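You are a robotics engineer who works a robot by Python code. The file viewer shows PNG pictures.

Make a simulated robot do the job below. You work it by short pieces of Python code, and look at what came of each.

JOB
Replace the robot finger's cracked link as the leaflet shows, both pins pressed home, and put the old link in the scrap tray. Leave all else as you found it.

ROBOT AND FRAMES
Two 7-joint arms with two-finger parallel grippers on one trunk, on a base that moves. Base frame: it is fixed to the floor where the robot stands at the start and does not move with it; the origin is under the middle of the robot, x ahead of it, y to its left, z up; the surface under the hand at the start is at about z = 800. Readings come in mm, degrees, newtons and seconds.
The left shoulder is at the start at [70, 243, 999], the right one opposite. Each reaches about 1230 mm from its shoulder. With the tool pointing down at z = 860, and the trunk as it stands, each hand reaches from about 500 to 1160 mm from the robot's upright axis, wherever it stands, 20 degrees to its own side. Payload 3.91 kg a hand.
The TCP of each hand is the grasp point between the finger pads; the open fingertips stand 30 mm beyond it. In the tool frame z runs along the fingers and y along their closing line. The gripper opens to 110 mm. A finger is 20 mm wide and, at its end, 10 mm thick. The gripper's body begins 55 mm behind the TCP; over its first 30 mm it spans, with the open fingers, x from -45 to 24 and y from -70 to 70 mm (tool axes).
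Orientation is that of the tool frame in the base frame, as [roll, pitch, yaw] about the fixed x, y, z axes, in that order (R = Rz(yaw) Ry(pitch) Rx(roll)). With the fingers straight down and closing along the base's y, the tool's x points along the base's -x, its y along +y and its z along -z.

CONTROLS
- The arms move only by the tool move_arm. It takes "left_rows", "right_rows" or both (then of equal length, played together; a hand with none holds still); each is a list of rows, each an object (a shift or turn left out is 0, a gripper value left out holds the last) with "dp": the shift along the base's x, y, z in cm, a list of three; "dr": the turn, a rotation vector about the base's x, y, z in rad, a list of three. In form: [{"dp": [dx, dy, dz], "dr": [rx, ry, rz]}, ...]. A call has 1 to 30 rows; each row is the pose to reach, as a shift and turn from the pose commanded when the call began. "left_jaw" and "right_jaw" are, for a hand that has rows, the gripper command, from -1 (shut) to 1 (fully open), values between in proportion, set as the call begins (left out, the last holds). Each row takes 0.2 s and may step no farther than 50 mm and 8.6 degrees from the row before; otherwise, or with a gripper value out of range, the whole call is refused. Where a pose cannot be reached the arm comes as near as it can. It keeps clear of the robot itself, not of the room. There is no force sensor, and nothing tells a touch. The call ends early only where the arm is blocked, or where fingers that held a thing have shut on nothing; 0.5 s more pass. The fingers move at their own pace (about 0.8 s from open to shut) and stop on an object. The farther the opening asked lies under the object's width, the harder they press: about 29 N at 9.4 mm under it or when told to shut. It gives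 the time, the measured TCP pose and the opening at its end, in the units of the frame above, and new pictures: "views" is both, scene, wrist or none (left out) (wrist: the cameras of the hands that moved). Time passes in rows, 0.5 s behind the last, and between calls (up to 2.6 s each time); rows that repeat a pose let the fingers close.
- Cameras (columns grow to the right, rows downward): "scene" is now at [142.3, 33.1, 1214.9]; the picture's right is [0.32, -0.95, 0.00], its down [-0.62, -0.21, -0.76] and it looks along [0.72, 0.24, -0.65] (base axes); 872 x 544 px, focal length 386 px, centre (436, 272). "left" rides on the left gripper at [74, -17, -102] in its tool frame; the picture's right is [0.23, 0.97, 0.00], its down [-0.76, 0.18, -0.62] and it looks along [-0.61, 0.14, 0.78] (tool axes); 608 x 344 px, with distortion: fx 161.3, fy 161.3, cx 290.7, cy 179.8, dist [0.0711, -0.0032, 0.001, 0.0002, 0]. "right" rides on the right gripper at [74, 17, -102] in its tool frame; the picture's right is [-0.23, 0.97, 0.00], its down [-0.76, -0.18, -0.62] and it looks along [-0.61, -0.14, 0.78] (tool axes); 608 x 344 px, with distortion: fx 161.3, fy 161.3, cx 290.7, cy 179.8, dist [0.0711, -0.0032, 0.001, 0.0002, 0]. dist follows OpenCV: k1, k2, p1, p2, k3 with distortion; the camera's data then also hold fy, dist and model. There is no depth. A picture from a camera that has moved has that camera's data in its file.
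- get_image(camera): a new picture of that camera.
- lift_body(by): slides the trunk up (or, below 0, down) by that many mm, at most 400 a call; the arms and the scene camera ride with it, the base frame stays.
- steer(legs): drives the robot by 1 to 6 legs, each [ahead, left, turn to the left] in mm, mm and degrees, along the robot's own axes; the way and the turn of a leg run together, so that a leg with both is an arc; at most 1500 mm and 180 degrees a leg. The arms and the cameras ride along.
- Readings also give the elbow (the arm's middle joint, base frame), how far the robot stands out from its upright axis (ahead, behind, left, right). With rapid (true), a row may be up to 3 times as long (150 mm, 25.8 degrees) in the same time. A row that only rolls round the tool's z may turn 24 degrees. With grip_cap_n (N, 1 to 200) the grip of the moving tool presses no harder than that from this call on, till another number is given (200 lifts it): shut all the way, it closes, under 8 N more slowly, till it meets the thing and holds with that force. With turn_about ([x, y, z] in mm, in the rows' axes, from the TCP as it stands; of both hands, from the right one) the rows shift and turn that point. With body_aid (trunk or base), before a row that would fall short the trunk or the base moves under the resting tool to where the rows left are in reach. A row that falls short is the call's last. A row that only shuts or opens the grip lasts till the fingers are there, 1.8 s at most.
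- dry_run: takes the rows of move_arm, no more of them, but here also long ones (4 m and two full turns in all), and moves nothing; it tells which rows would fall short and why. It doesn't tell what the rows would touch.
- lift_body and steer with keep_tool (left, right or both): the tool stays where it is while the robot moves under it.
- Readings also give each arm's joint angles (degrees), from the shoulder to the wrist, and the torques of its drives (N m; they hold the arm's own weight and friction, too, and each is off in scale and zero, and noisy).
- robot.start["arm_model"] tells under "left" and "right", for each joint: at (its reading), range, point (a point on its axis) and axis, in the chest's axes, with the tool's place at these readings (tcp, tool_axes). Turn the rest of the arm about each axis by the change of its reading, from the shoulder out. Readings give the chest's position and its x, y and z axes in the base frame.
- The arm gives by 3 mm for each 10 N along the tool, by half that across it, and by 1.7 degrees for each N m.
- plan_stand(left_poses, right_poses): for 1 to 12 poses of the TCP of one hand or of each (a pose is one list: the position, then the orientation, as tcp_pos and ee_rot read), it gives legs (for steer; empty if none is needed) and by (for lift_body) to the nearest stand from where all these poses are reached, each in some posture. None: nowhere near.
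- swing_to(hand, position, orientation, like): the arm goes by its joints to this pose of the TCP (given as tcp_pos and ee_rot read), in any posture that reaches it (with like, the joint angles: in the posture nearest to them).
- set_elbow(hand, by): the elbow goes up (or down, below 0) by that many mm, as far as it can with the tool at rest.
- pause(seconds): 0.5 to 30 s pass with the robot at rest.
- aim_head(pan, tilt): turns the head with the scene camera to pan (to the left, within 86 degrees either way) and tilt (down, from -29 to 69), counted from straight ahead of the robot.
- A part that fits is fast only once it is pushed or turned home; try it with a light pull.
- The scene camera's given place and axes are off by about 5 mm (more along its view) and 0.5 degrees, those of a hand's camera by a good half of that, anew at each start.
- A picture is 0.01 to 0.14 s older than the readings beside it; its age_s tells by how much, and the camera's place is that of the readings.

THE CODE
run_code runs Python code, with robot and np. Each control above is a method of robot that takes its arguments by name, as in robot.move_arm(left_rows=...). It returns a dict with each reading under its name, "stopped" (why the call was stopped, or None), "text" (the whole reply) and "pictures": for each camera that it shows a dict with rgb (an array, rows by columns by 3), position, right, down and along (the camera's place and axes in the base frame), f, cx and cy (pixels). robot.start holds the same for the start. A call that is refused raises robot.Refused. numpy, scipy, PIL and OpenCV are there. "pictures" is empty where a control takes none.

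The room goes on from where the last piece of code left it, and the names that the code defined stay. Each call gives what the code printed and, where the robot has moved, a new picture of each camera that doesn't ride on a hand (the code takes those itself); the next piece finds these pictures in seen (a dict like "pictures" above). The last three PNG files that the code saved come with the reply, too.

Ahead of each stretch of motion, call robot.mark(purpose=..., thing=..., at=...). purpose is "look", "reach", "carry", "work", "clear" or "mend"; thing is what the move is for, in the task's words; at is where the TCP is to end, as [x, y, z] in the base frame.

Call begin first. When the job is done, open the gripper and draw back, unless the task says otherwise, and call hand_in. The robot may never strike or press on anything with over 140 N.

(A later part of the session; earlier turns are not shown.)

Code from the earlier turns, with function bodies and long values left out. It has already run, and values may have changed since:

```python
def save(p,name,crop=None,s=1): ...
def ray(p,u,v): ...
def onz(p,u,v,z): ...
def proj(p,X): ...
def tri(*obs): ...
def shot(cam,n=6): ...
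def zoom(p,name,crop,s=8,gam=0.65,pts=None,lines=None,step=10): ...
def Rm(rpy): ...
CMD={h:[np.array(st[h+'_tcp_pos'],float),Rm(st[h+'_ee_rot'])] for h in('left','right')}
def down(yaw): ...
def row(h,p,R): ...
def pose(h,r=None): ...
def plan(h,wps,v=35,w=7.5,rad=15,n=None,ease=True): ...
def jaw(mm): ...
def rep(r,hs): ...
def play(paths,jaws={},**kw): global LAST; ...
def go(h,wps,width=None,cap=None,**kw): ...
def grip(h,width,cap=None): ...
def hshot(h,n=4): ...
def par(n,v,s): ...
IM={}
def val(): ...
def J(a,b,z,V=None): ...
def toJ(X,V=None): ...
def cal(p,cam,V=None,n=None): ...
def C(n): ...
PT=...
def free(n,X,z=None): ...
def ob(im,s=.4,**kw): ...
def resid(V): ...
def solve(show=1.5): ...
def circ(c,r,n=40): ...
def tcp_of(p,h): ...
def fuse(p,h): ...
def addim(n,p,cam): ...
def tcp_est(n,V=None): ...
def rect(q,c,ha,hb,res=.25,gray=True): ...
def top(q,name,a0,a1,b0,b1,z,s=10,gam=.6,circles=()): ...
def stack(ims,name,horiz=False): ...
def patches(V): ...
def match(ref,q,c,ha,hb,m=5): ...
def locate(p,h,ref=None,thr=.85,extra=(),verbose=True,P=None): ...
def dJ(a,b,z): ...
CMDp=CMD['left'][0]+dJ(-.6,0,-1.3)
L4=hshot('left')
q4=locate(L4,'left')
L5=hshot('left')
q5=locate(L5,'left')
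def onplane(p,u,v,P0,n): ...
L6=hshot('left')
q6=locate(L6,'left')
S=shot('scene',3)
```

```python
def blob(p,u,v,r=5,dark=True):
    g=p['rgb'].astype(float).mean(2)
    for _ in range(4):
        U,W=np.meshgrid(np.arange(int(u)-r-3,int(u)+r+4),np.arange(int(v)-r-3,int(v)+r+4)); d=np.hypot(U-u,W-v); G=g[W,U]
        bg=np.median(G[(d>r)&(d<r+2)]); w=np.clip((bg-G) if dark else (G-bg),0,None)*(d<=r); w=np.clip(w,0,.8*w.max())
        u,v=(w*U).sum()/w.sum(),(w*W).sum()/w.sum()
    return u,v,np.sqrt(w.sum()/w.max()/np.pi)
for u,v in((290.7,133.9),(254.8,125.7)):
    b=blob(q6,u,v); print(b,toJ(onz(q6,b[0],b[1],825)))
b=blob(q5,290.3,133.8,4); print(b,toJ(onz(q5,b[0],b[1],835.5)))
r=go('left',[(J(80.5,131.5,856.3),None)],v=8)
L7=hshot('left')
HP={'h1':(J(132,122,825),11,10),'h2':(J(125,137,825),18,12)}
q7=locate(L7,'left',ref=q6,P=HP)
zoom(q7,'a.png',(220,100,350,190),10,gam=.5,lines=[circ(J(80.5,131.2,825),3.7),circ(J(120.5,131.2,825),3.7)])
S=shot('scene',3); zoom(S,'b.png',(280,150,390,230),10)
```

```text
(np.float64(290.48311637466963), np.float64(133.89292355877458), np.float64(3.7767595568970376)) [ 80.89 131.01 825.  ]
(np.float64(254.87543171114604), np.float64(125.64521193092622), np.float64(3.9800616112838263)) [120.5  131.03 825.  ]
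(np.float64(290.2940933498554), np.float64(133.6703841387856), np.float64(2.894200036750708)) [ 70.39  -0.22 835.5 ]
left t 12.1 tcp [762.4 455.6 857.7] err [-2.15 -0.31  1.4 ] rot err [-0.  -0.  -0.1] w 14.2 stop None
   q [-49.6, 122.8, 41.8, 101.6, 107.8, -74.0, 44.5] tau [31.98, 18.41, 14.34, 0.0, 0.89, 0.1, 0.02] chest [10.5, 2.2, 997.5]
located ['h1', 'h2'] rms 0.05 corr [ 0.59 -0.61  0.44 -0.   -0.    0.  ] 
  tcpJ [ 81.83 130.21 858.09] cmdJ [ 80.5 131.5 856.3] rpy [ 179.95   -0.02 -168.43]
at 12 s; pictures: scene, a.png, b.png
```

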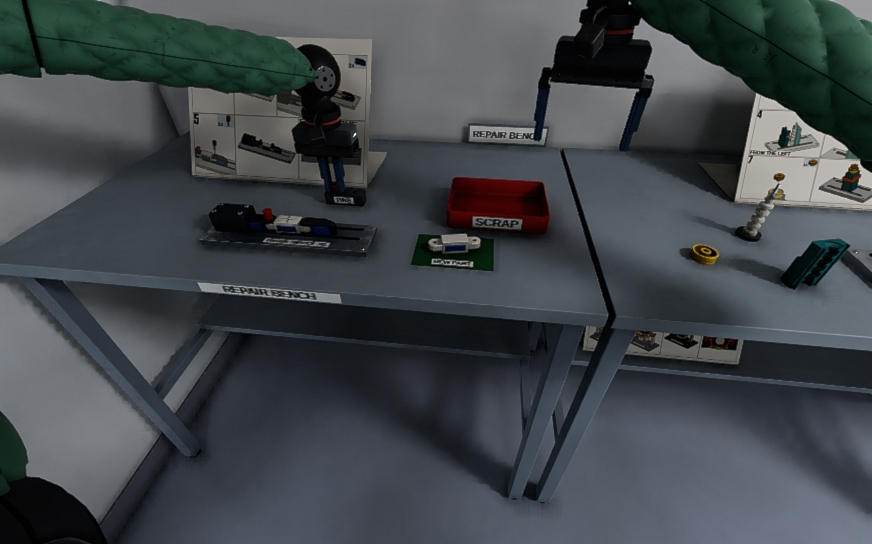

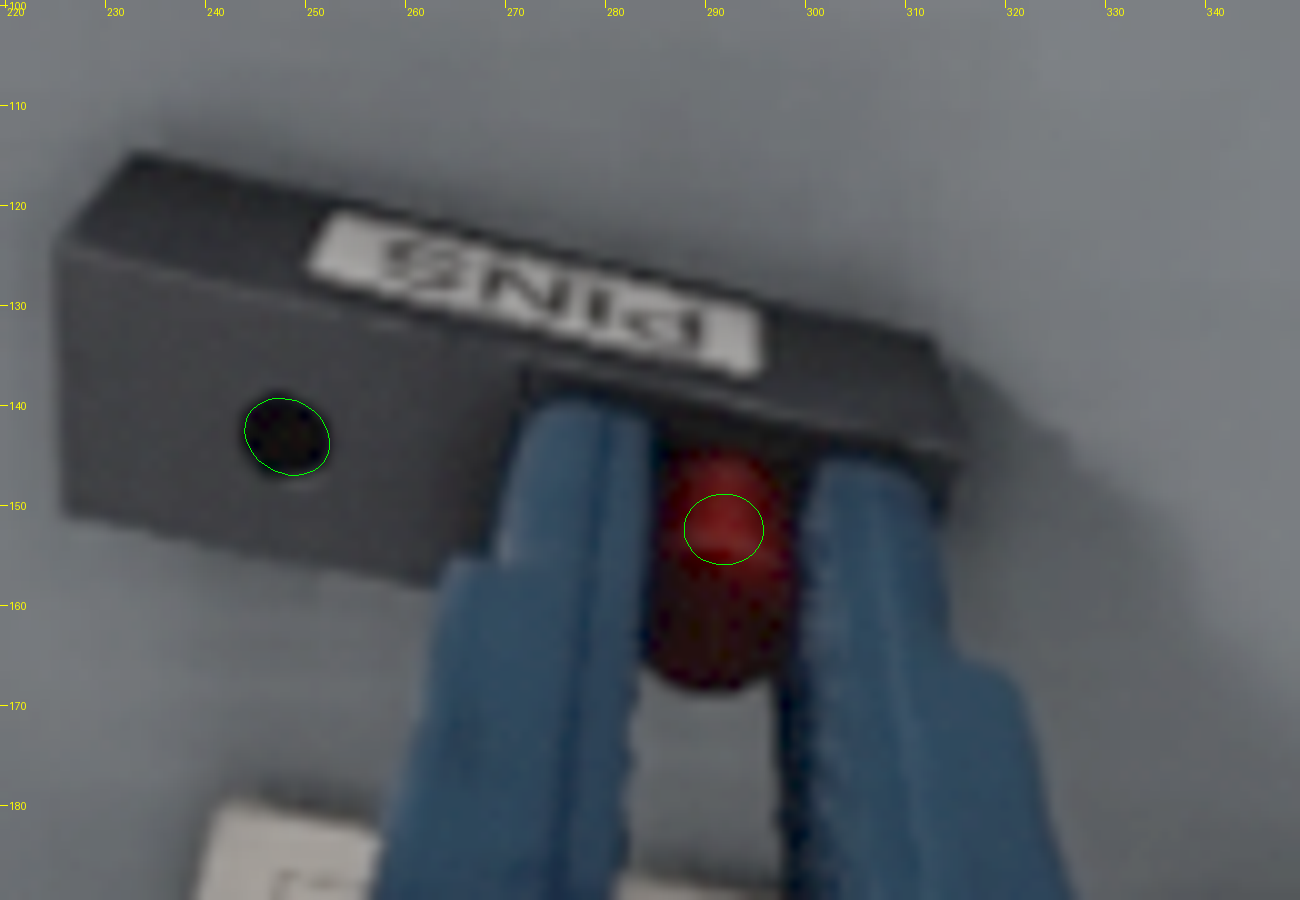

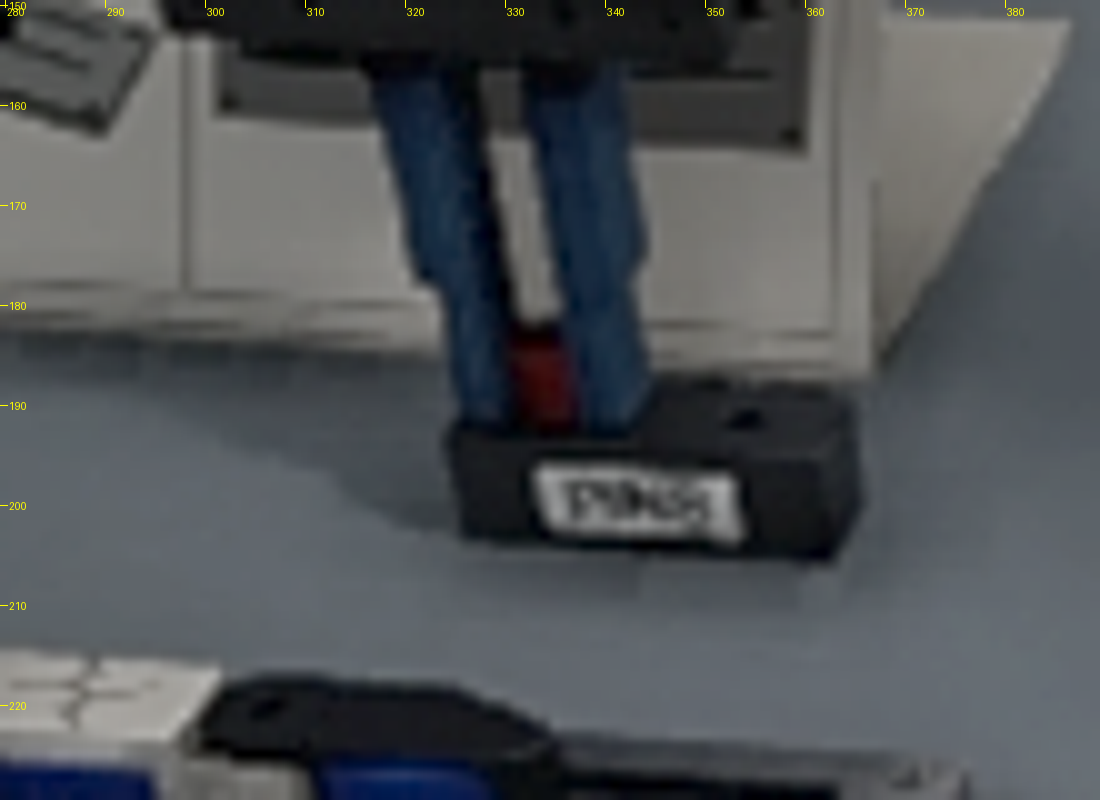

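```python
robot.mark(purpose='clear',thing='pin of the fingertip',at=list(J(80.5,131.5,895)))
r=grip('left',32)
L8=hshot('left'); q8=locate(L8,'left',ref=q6,P=HP)
robot.mark(purpose='reach',thing='pin of the base',at=list(J(0,0,869)))
r=go('left',[(J(80.5,131.5,897),None),(J(0,0.5,900),None),(J(0,0.5,868),None)],v=28,rad=14)
L9=hshot('left'); q9=locate(L9,'left')
zoom(q8,'a.png',(220,100,350,190),10,gam=.5,lines=[circ(J(80.8,131.1,841),7.5)])
zoom(q9,'b.png',(220,100,380,200),9,gam=.5,lines=[circ(J(0,0,851.4),7.5)])
```

```text
left t 12.8 tcp [762.5 454.1 857.3] err [-2.05 -1.81  1.  ] rot err [-0.  -0.  -0.1] w 32.3 stop None
   q [-49.6, 122.7, 41.8, 101.6, 107.8, -74.0, 44.4] tau [31.56, 16.47, 14.08, -1.5, 0.56, -0.04, 0.04] chest [10.5, 1.8, 997.5]
located ['h1', 'h2'] rms 0.13 corr [ 0.97 -1.07  0.24 -0.01 -0.    0.  ] 
  tcpJ [ 82.82 129.74 858.01] cmdJ [ 80.5 131.5 856.3] rpy [ 179.97   -0.06 -168.52]
left t 15.3 tcp [618.1 508.8 869.3] err [-1.83  0.65  1.3 ] rot err [-0.02  0.1  -0.1 ] w 32.3 stop None
   q [-35.6, 103.7, 36.7, 117.6, 99.6, -85.0, 46.9] tau [21.77, 25.92, 14.69, 0.67, 0.5, 0.0, -0.06] chest [9.5, 3.1, 997.4]
located ['lab0', 'lab1', 'lab2', 'lab3', 'lab4', 'bnr', 'bnl', 'bfl', 'snr', 'sfr'] rms 0.16 corr [-0.46 -0.27  0.02 -0.03 -0.01 -0.1 ] 
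  tcpJ [ -1.    -1.6  869.94] cmdJ [ -0.    0.5 868. ] rpy [-179.94   -0.1  -168.56]
at 15 s; pictures: scene, a.png, b.png
```

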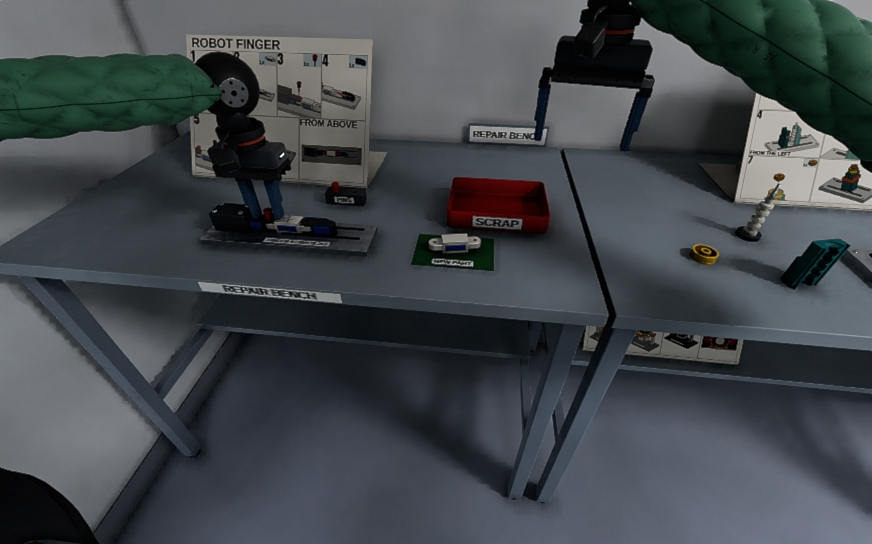

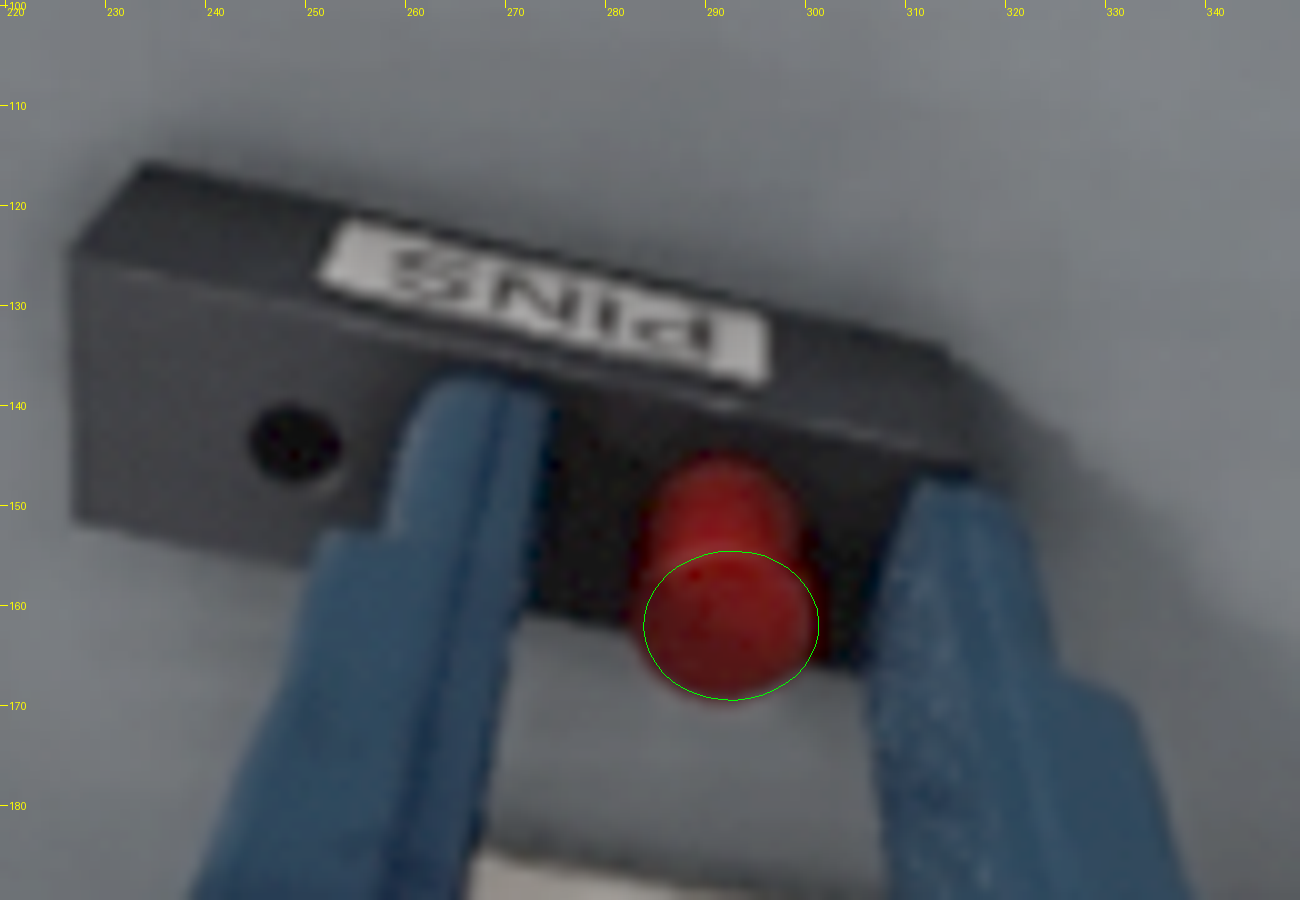

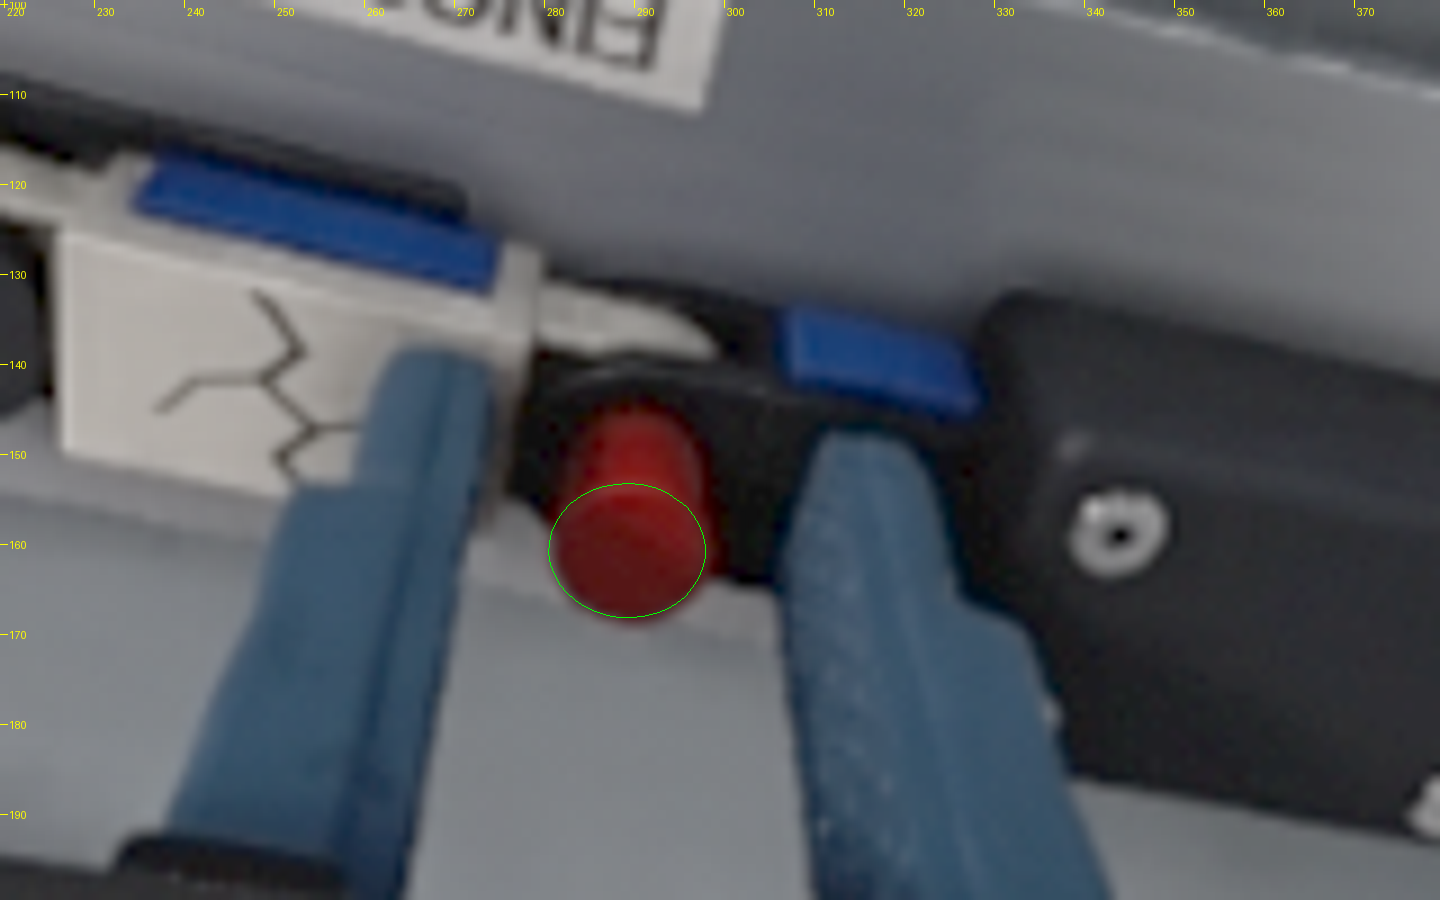

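```python
CMDp=CMD['left'][0]+dJ(.5,1.3,-1.2)
r=play({'left':[(CMDp,CMD['left'][1])]*2},{'left':0})
L10=hshot('left'); q10=locate(L10,'left')
assert 12<r['left_gripper_width']<17
robot.mark(purpose='work',thing='pin of the base',at=list(J(0,0,908)))
r=go('left',[(CMD['left'][0]+dJ(0,0,40),None)],v=8)
L11=hshot('left'); q11=locate(L11,'left')
zoom(q10,'a.png',(220,100,380,200),9,gam=.5,lines=[circ(J(0,0,851.4),7.5)])
zoom(q11,'b.png',(220,100,380,200),9,gam=.5,lines=[circ(J(0,0,835.5),3)])
S=shot('scene',3); zoom(S,'c.png',(220,170,390,250),8)
print(r['text'])
```

```text
left t 15.7 tcp [619.2 507.9 867.2] err [-2.11 -0.02  0.4 ] rot err [ 0.21  0.45 -0.3 ] w 14.2 stop None
   q [-35.9, 104.1, 36.6, 117.5, 99.7, -84.7, 46.9] tau [20.72, 26.54, 13.63, 0.57, 0.53, 0.3, 0.07] chest [9.4, 3.0, 997.4]
located ['lab0', 'lab1', 'lab2', 'lab3', 'lab4', 'bnr', 'bfr', 'bnl', 'bfl', 'snr', 'sfr'] rms 0.18 corr [-0.16 -0.38  0.43 -0.19 -0.05  0.04] 
  tcpJ [  0.01  -0.6  868.73] cmdJ [  0.5   1.8 866.8] rpy [-179.98   -0.32 -168.56]
left t 17.6 tcp [619.8 506.8 908. ] err [-1.51 -1.12  1.2 ] rot err [ 0.14  0.33 -0.3 ] w 14.4 stop None
   q [-32.7, 104.6, 37.5, 116.8, 102.4, -87.8, 46.5] tau [21.72, 27.14, 14.18, 0.35, 0.39, -0.16, 0.03] chest [9.6, 2.9, 997.4]
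located ['lab0', 'lab1', 'lab2', 'lab3', 'lab4', 'bnr', 'bfr', 'bnl', 'bfl', 'snr', 'sfr'] rms 0.12 corr [ 0.29 -0.1   0.78 -0.11 -0.03  0.02] 
  tcpJ [  1.41  -0.62 909.31] cmdJ [  0.5   1.8 906.8] rpy [-179.95   -0.22 -168.54]
time: 17.6
left_tcp_pos: [619.8, 506.8, 908.0]
left_ee_rot: [179.8, -0.3, -168.6]
left_gripper_width: 14.4
left_joint angles: [-32.7, 104.6, 37.5, 116.8, 102.4, -87.8, 46.5]
left_joint torques: [21.72, 27.14, 14.18, 0.35, 0.39, -0.16, 0.03]
left_elbow: [179.1, 760.2, 1113.5]
right_tcp_pos: [739.4, 5.5, 1023.5]
right_ee_rot: [-179.9, -0.1, 180.0]
right_gripper_width: 110.0
right_joint angles: [91.0, 24.1, -67.0, 98.3, -85.9, 112.8, -104.8]
right_joint torques: [49.65, 1.6, 17.21, -0.84, 0.67, 0.49, -0.63]
right_elbow: [576.5, -431.3, 1022.3]
left joints allow a turn about the tool's z of: [220.0, -150.0]
trunk travel left (down, up): [-444.0, 496.0]
robot x, y, heading: [1.3, -2.5, 0.1]
stands out: [796.0, 270.0, 856.0, 518.0]
chest position: [9.6, 2.9, 997.4]
chest axes: [[1.0, 0.0, -0.0087], [0.0, 1.0, -0.0033], [0.0087, 0.0033, 1.0]]
head pan, tilt: [18.7, 40.2]
at 18 s; pictures: scene, a.png, b.png, c.png
```

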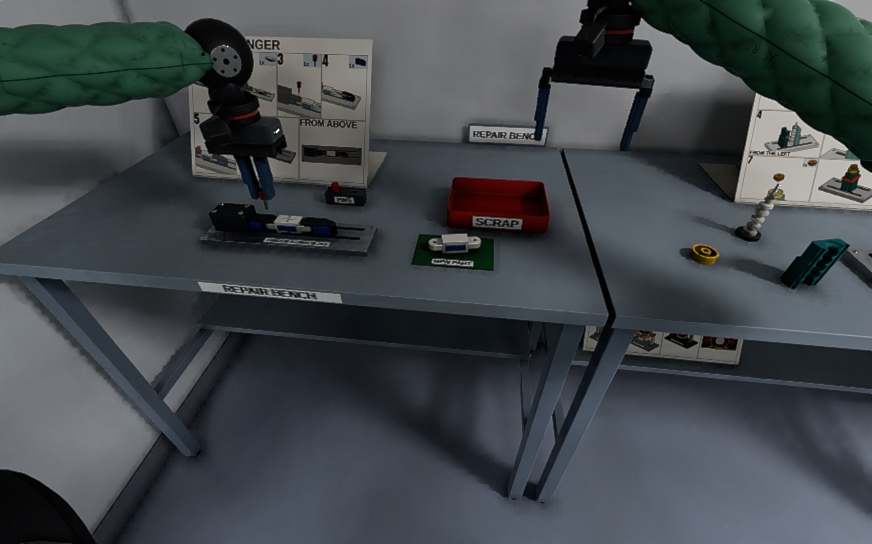

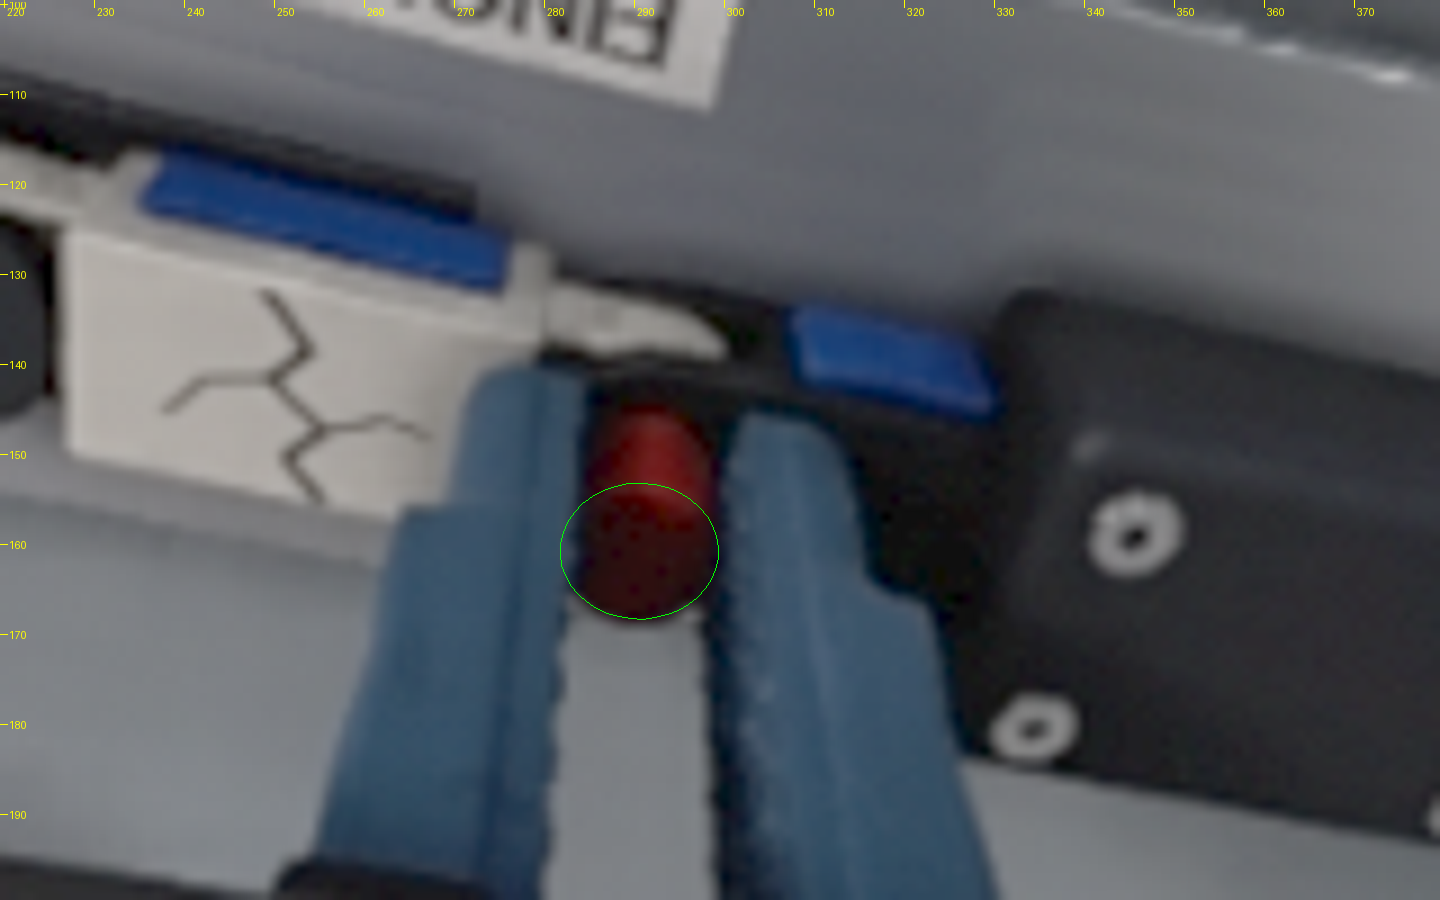

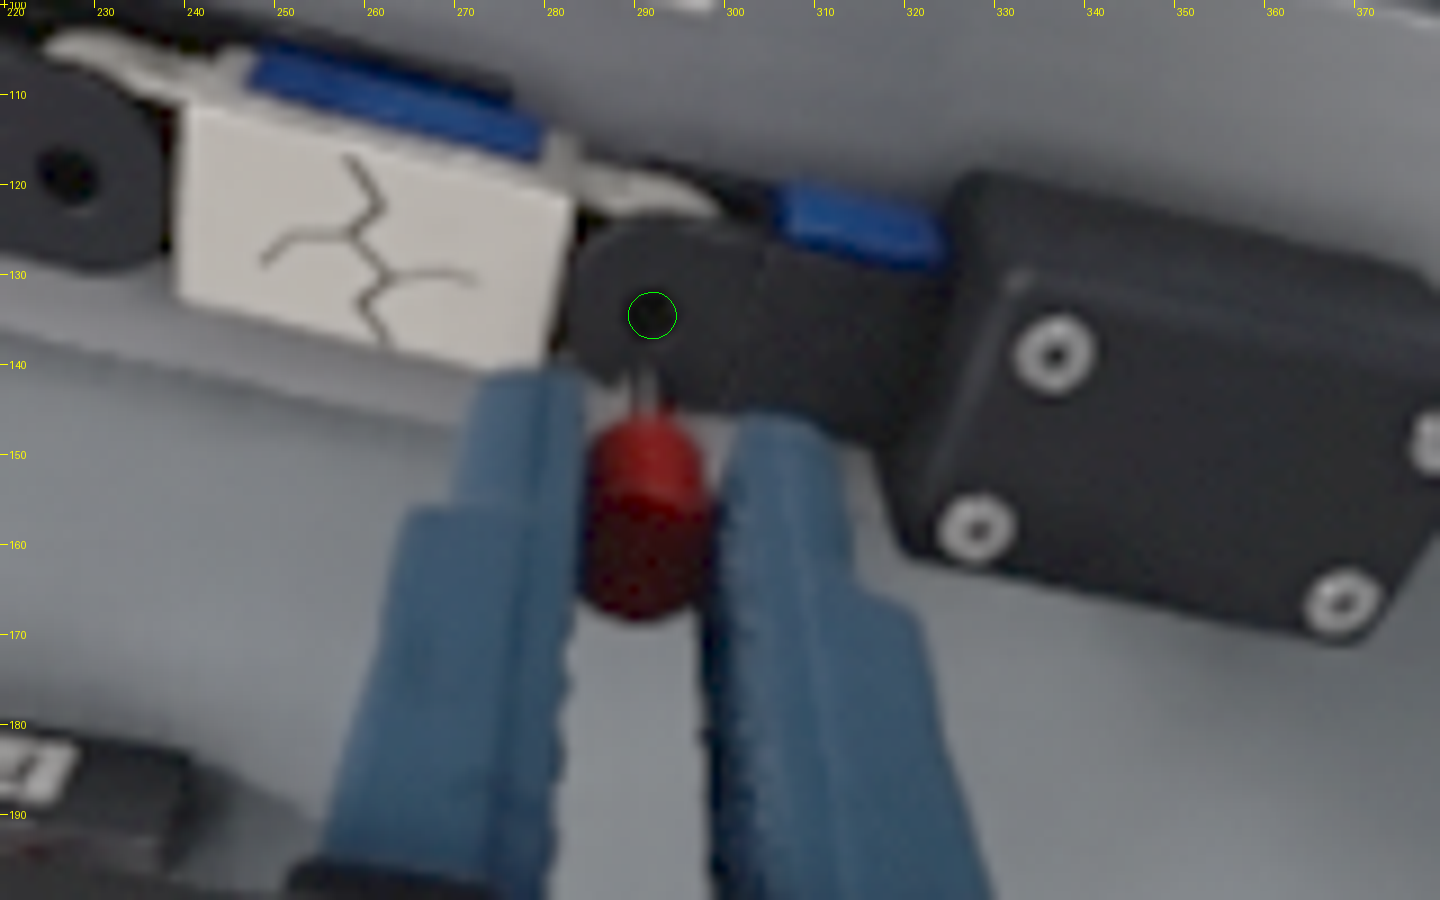

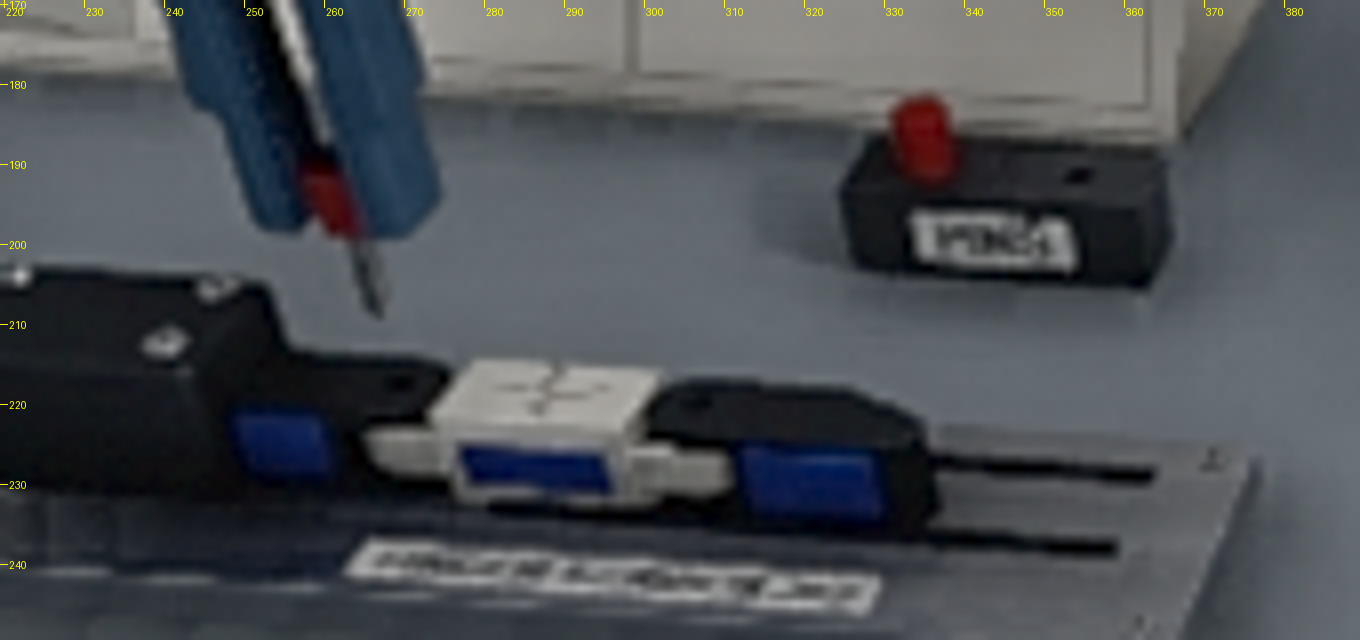

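```python
SA=S
pl=plan('left',[(J(-20,1,922),None),(J(-205,0,930),None)],v=25)
pr=plan('right',[(J(92,-.5,895),101.7)],v=36)
print(len(pl),len(pr))
n=max(len(pl),len(pr)); pad=lambda p:p+[p[-1]]*(n-len(p))
d=robot.dry_run(left_rows=[row('left',*q) for q in pad(pl)],right_rows=[row('right',*q) for q in pad(pr)]); print(d['text'])
assert 'every row' in d['text']
robot.mark(purpose='reach',thing='fingertip',at=list(J(92,0,849)))
r=play({'left':pl,'right':pr},{'right':46})
R1=hshot('right'); addim('R1',R1,'right')
L12=hshot('left'); q12=locate(L12,'left')
V=val(); pts=[PT[k](V) for k in PT]
zoom(C('R1'),'a.png',(0,0,608,344),2,step=50,pts=pts)
zoom(C('R1'),'b.png',(190,10,350,200),7,pts=pts)
zoom(q12,'c.png',(0,30,300,200),5)
print(r['text'])
```

```text
10 14
every row is in reach
left t 21.5 tcp [574.6 707.5 932.2] err [-3.24 -1.28  2.2 ] rot err [ 0.14  0.33 -0.3 ] w 14.4 stop None
   q [-21.8, 87.2, 38.6, 105.6, 91.6, -106.7, 25.9] tau [16.52, 36.41, 14.56, 3.07, 0.42, -0.04, 0.08] chest [9.0, 7.0, 998.8]
right t 21.5 tcp [635.3 417.2 895.4] err [-2.33 -0.66  0.4 ] rot err [-0.02  0.1   0.  ] w 45.4 stop None
   q [100.2, -12.5, -90.6, 76.4, -80.0, 89.1, -12.9] tau [46.33, 7.23, 18.8, -4.08, 0.59, 0.53, -0.69] chest [9.0, 7.0, 998.8]
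located ['bfr', 'bfl'] rms 0.03 corr [ 0.12 -0.78  0.3  -0.01 -0.   -0.  ] 
  tcpJ [-204.12   -2.71  932.75] cmdJ [-205.    0.  930.] rpy [ 179.93   -0.22 -168.55]
time: 21.5
left_tcp_pos: [574.6, 707.5, 932.2]
left_ee_rot: [179.8, -0.3, -168.6]
left_gripper_width: 14.4
left_joint angles: [-21.8, 87.2, 38.6, 105.6, 91.6, -106.7, 25.9]
left_joint torques: [16.52, 36.41, 14.56, 3.07, 0.42, -0.04, 0.08]
left_elbow: [92.7, 785.5, 984.1]
right_tcp_pos: [635.3, 417.2, 895.4]
right_ee_rot: [-179.9, 0.0, 101.7]
right_gripper_width: 45.4
right_joint angles: [100.2, -12.5, -90.6, 76.4, -80.0, 89.1, -12.9]
right_joint torques: [46.33, 7.23, 18.8, -4.08, 0.59, 0.53, -0.69]
right_elbow: [584.6, -90.8, 1092.3]
left joints allow a turn about the tool's z of: [190.0, -140.0]
right joints allow a turn about the tool's z of: [190.0, -150.0]
trunk travel left (down, up): [-444.0, 496.0]
robot x, y, heading: [1.3, -2.5, 0.1]
stands out: [698.0, 270.0, 865.0, 317.0]
chest position: [9.0, 7.0, 998.8]
chest axes: [[1.0, 0.0, -0.0078], [-0.0001, 1.0, -0.0072], [0.0078, 0.0072, 0.9999]]
head pan, tilt: [18.7, 40.2]
at 22 s; pictures: scene, a.png, b.png, c.png
```

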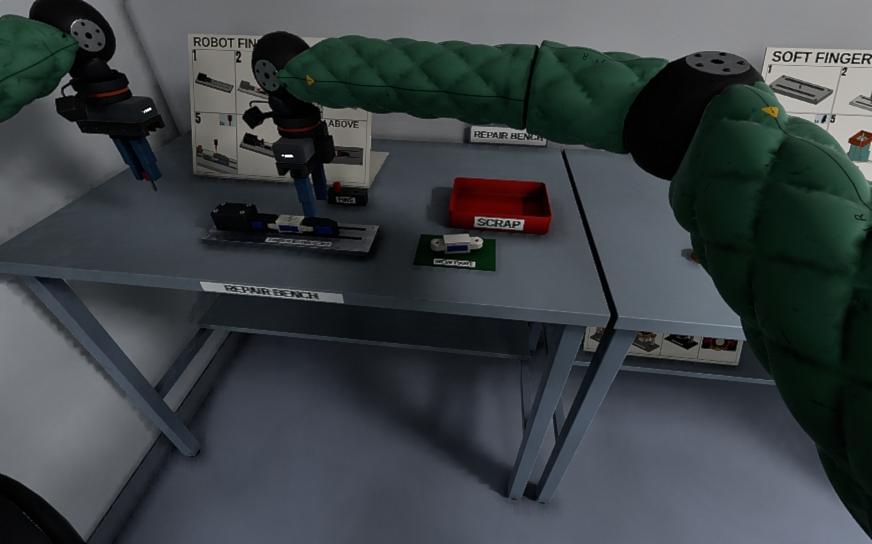

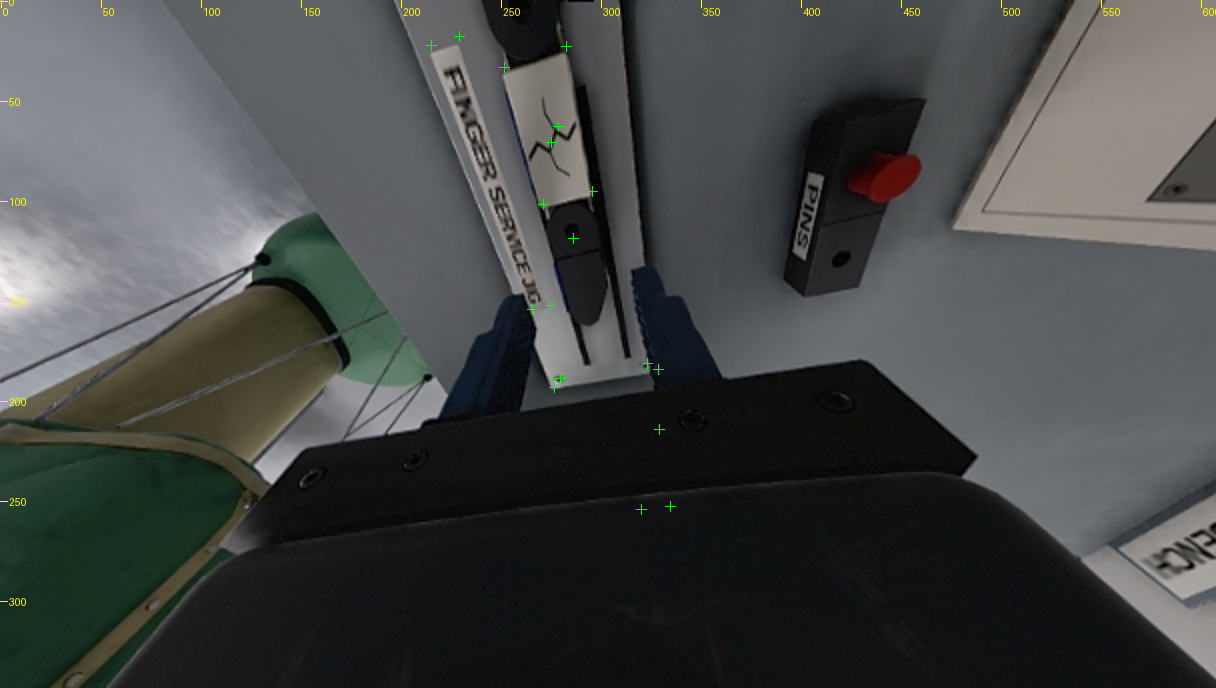

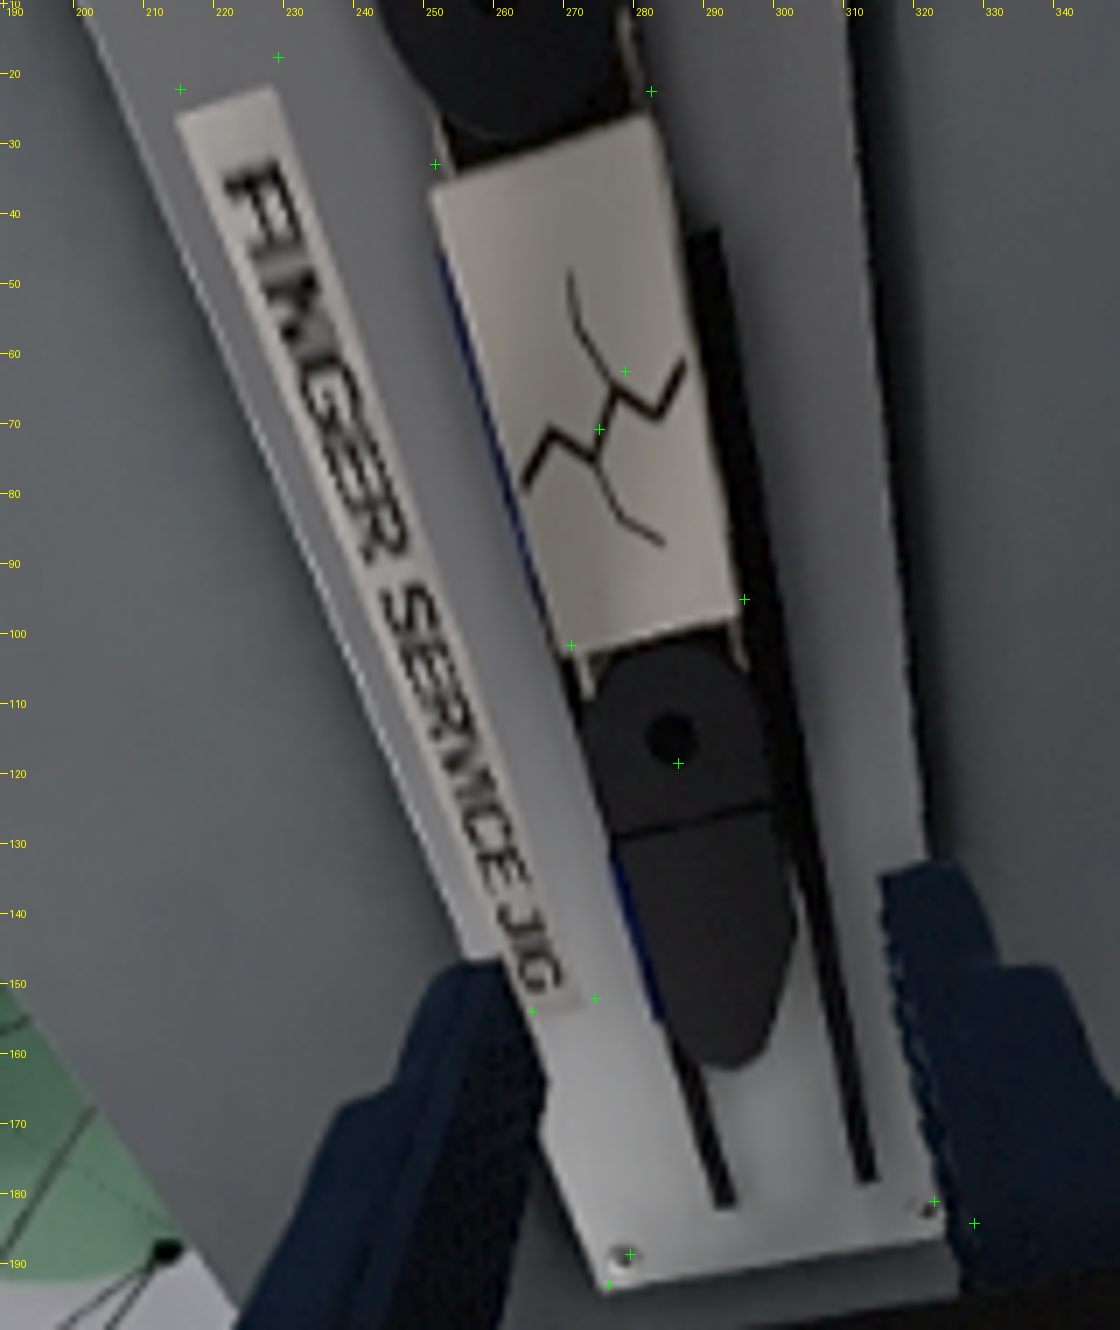

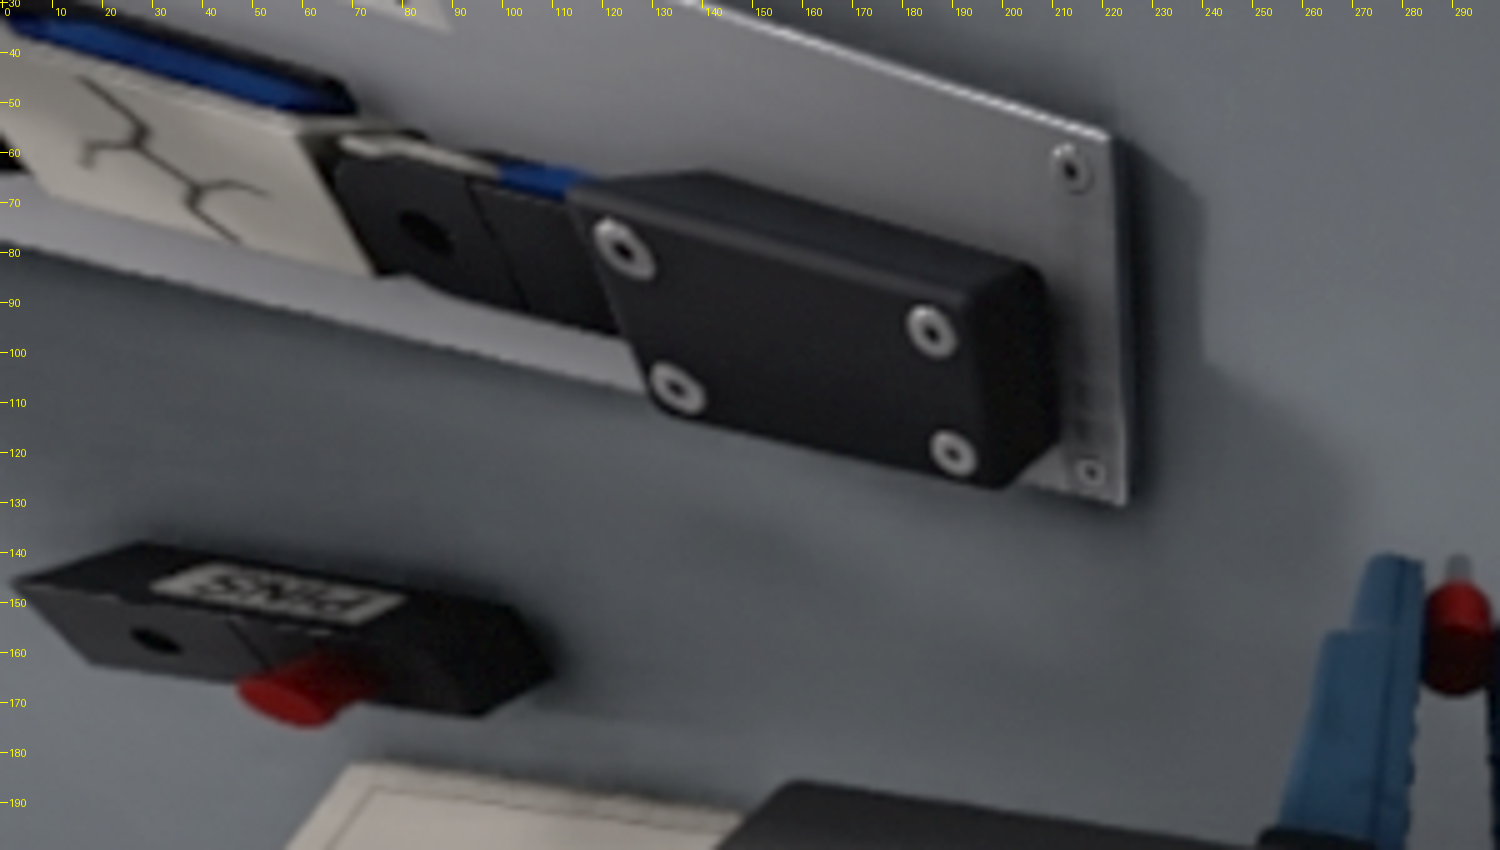

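```python
free('h2',J(120.5,131,825)); par('cz',835.5,2)
PT['hB']=lambda V:J(V['L'],0,V['cz'],V); PT['hA']=lambda V:J(0,0,V['cz'],V)
ob('R1',.5,lnl=(214.6,26.2),lfl=(228.2,21.8),lfr=(273.2,153.2),pnr=(275.6,194.2),knl=(250.7,36.4),kfl=(282.3,25.5),knr=(269.6,103.2),kfr=(294.9,97.6),fpp=(315,134.6),fpm=(261.3,146.6),fmm=(268,164))
ob('R1',.3,snr=(278.6,189.2),sfr=(322,182.4),cr1=(277.5,65),cr2=(274.3,75),hB=blob(R1,285.4,114.7,5)[:2],h2=blob(R1,420,129.5,7)[:2])
for n,p in(('L6',L6),('L12',L12),('L11',L11),('L5',L5),('L7',L7)): addim(n,p,'left')
ob('L6',.25,h2=(254.88,125.65)); ob('L6',.5,sfl=blob(L6,538,56.5,3)[:2]); ob('L7',.25,h2=blob(L7,248,143,6)[:2]); ob('S0',.5,h2=(354.5,191.5))
ob('L12',.35,h2=(30.5,157.2),hA=(85,76.2),bnr=(124.2,79.3),bfr=(134.8,107),bnl=(185.8,95.9),bfl=(190,120.2),snl=(213.6,63.4),sfl=(217.8,123.8))
ob('L11',.25,hA=blob(L11,292,134.5,4)[:2],hB=blob(L11,227,119,5)[:2]); ob('L5',.25,hB=(290.29,133.67))
for n,q in(('L11',q11),('L5',q5)):
    ob(n,.25,**{k:uv for k,c,uv in q['obs'] if k in PT})
oldV=val()
solve(2)
for n in('R1','L12','L11','L6'): t,R=tcp_est(n); print(n,toJ(t),toJ(IM[n][0]['tcp']),toJ(IM[n][0]['cmd'][0]),R.as_euler('xyz',degrees=True))
V=val()
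stack([top(C('R1'),None,-10,150,-25,25,V['cz'],9,circles=[(70.2,0,3),(70.2,0,11)]),top(C('L11'),None,-10,150,-25,25,V['cz'],9,circles=[(70.2,0,3),(0,0,3)]),top(C('R1'),None,30,190,-25,25,V['plz']+3,9)],'a.png')
```

```text
cost 755.7387194448438 n 280
jx=618.96±0.32, jy=507.86±0.31, ja=11.66±0.08, s0=-109.99±0.30, s1=181.44±0.39, sw=33.09±0.10, sz=812.52±0.62, b0=-95.01±0.25, b1=-45.07±0.20, bw=11.98±0.07, bz=851.10±0.59, pz=852.12±0.65, L=70.39±0.25, p0=-118.09±0.44, p1=190.26±0.44, pw=40.67±0.17, plz=811.51±0.64, l0=-0.39±0.27, l1=120.08±0.35, ly0=-41.74±0.24, ly1=-29.71±0.23, fa=9.03±0.14, fz=29.80±0.38, fw=0.72±0.17, tz=802.22±0.87, k0=12.82±0.18, kw=11.61±0.15, kz=837.14±0.68, left_t0=-0.51±0.38, left_r0=-0.21±0.14, left_t1=1.07±0.49, left_r1=-0.15±0.07, left_t2=1.48±0.60, left_r2=-0.26±0.07, right_t0=1.29±0.50, right_r0=0.03±0.19, right_t1=3.84±0.57, right_r1=-0.29±0.16, right_t2=5.34±0.63, right_r2=-0.06±0.11, scene_t0=5.52±2.66, scene_r0=0.52±0.27, scene_t1=0.03±3.27, scene_r1=0.08±0.22, scene_t2=-1.08±2.11, scene_r2=0.14±0.10, hand_du=-0.45±0.29, hand_dv=-0.28±0.32, scene_du=-0.02±0.40, scene_dv=0.04±0.40, mfl_0=702.76±0.67, mfl_1=249.16±0.69, mfr_0=731.22±0.98, mfr_1=112.64±0.86, nh_0=692.03±0.87, nh_1=140.09±0.91, nh_2=820.64±1.47, cr1_0=627.14±0.37, cr1_1=475.31±0.31, cr2_0=626.36±0.37, cr2_1=472.13±0.31, pc=-6.71±0.15, h2_0=770.67±0.55, h2_1=416.55±0.37, h2_2=826.45±0.85, cz=835.75±0.65
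L1 cr1 [2.1  2.82]
L1 cr2 [-2.46 -2.87]
R0 fmp [0.45 1.86]
R1 cr1 [-1.32  2.31]
R1 cr2 [ 1.26 -2.68]
L12 h2 [0.1  0.81]
R1 [ 91.8   -0.76 896.14] [ 92.42  -1.27 896.53] [ 91.91   0.09 895.  ] [-179.89   -0.09  101.72]
L12 [-204.95   -2.09  932.54] [-205.     -2.35  932.45] [-205.09    0.32  930.  ] [ 179.93   -0.2  -168.5 ]
L11 [  1.49  -0.09 909.02] [  1.17  -0.37 908.53] [  0.41   2.31 906.8 ] [ 179.98   -0.22 -168.54]
L6 [ 79.98 130.56 898.91] [ 80.19 131.1  898.98] [ 80.29 132.08 896.  ] [-179.88   -0.09 -168.46]
at 22 s; pictures: a.png
```

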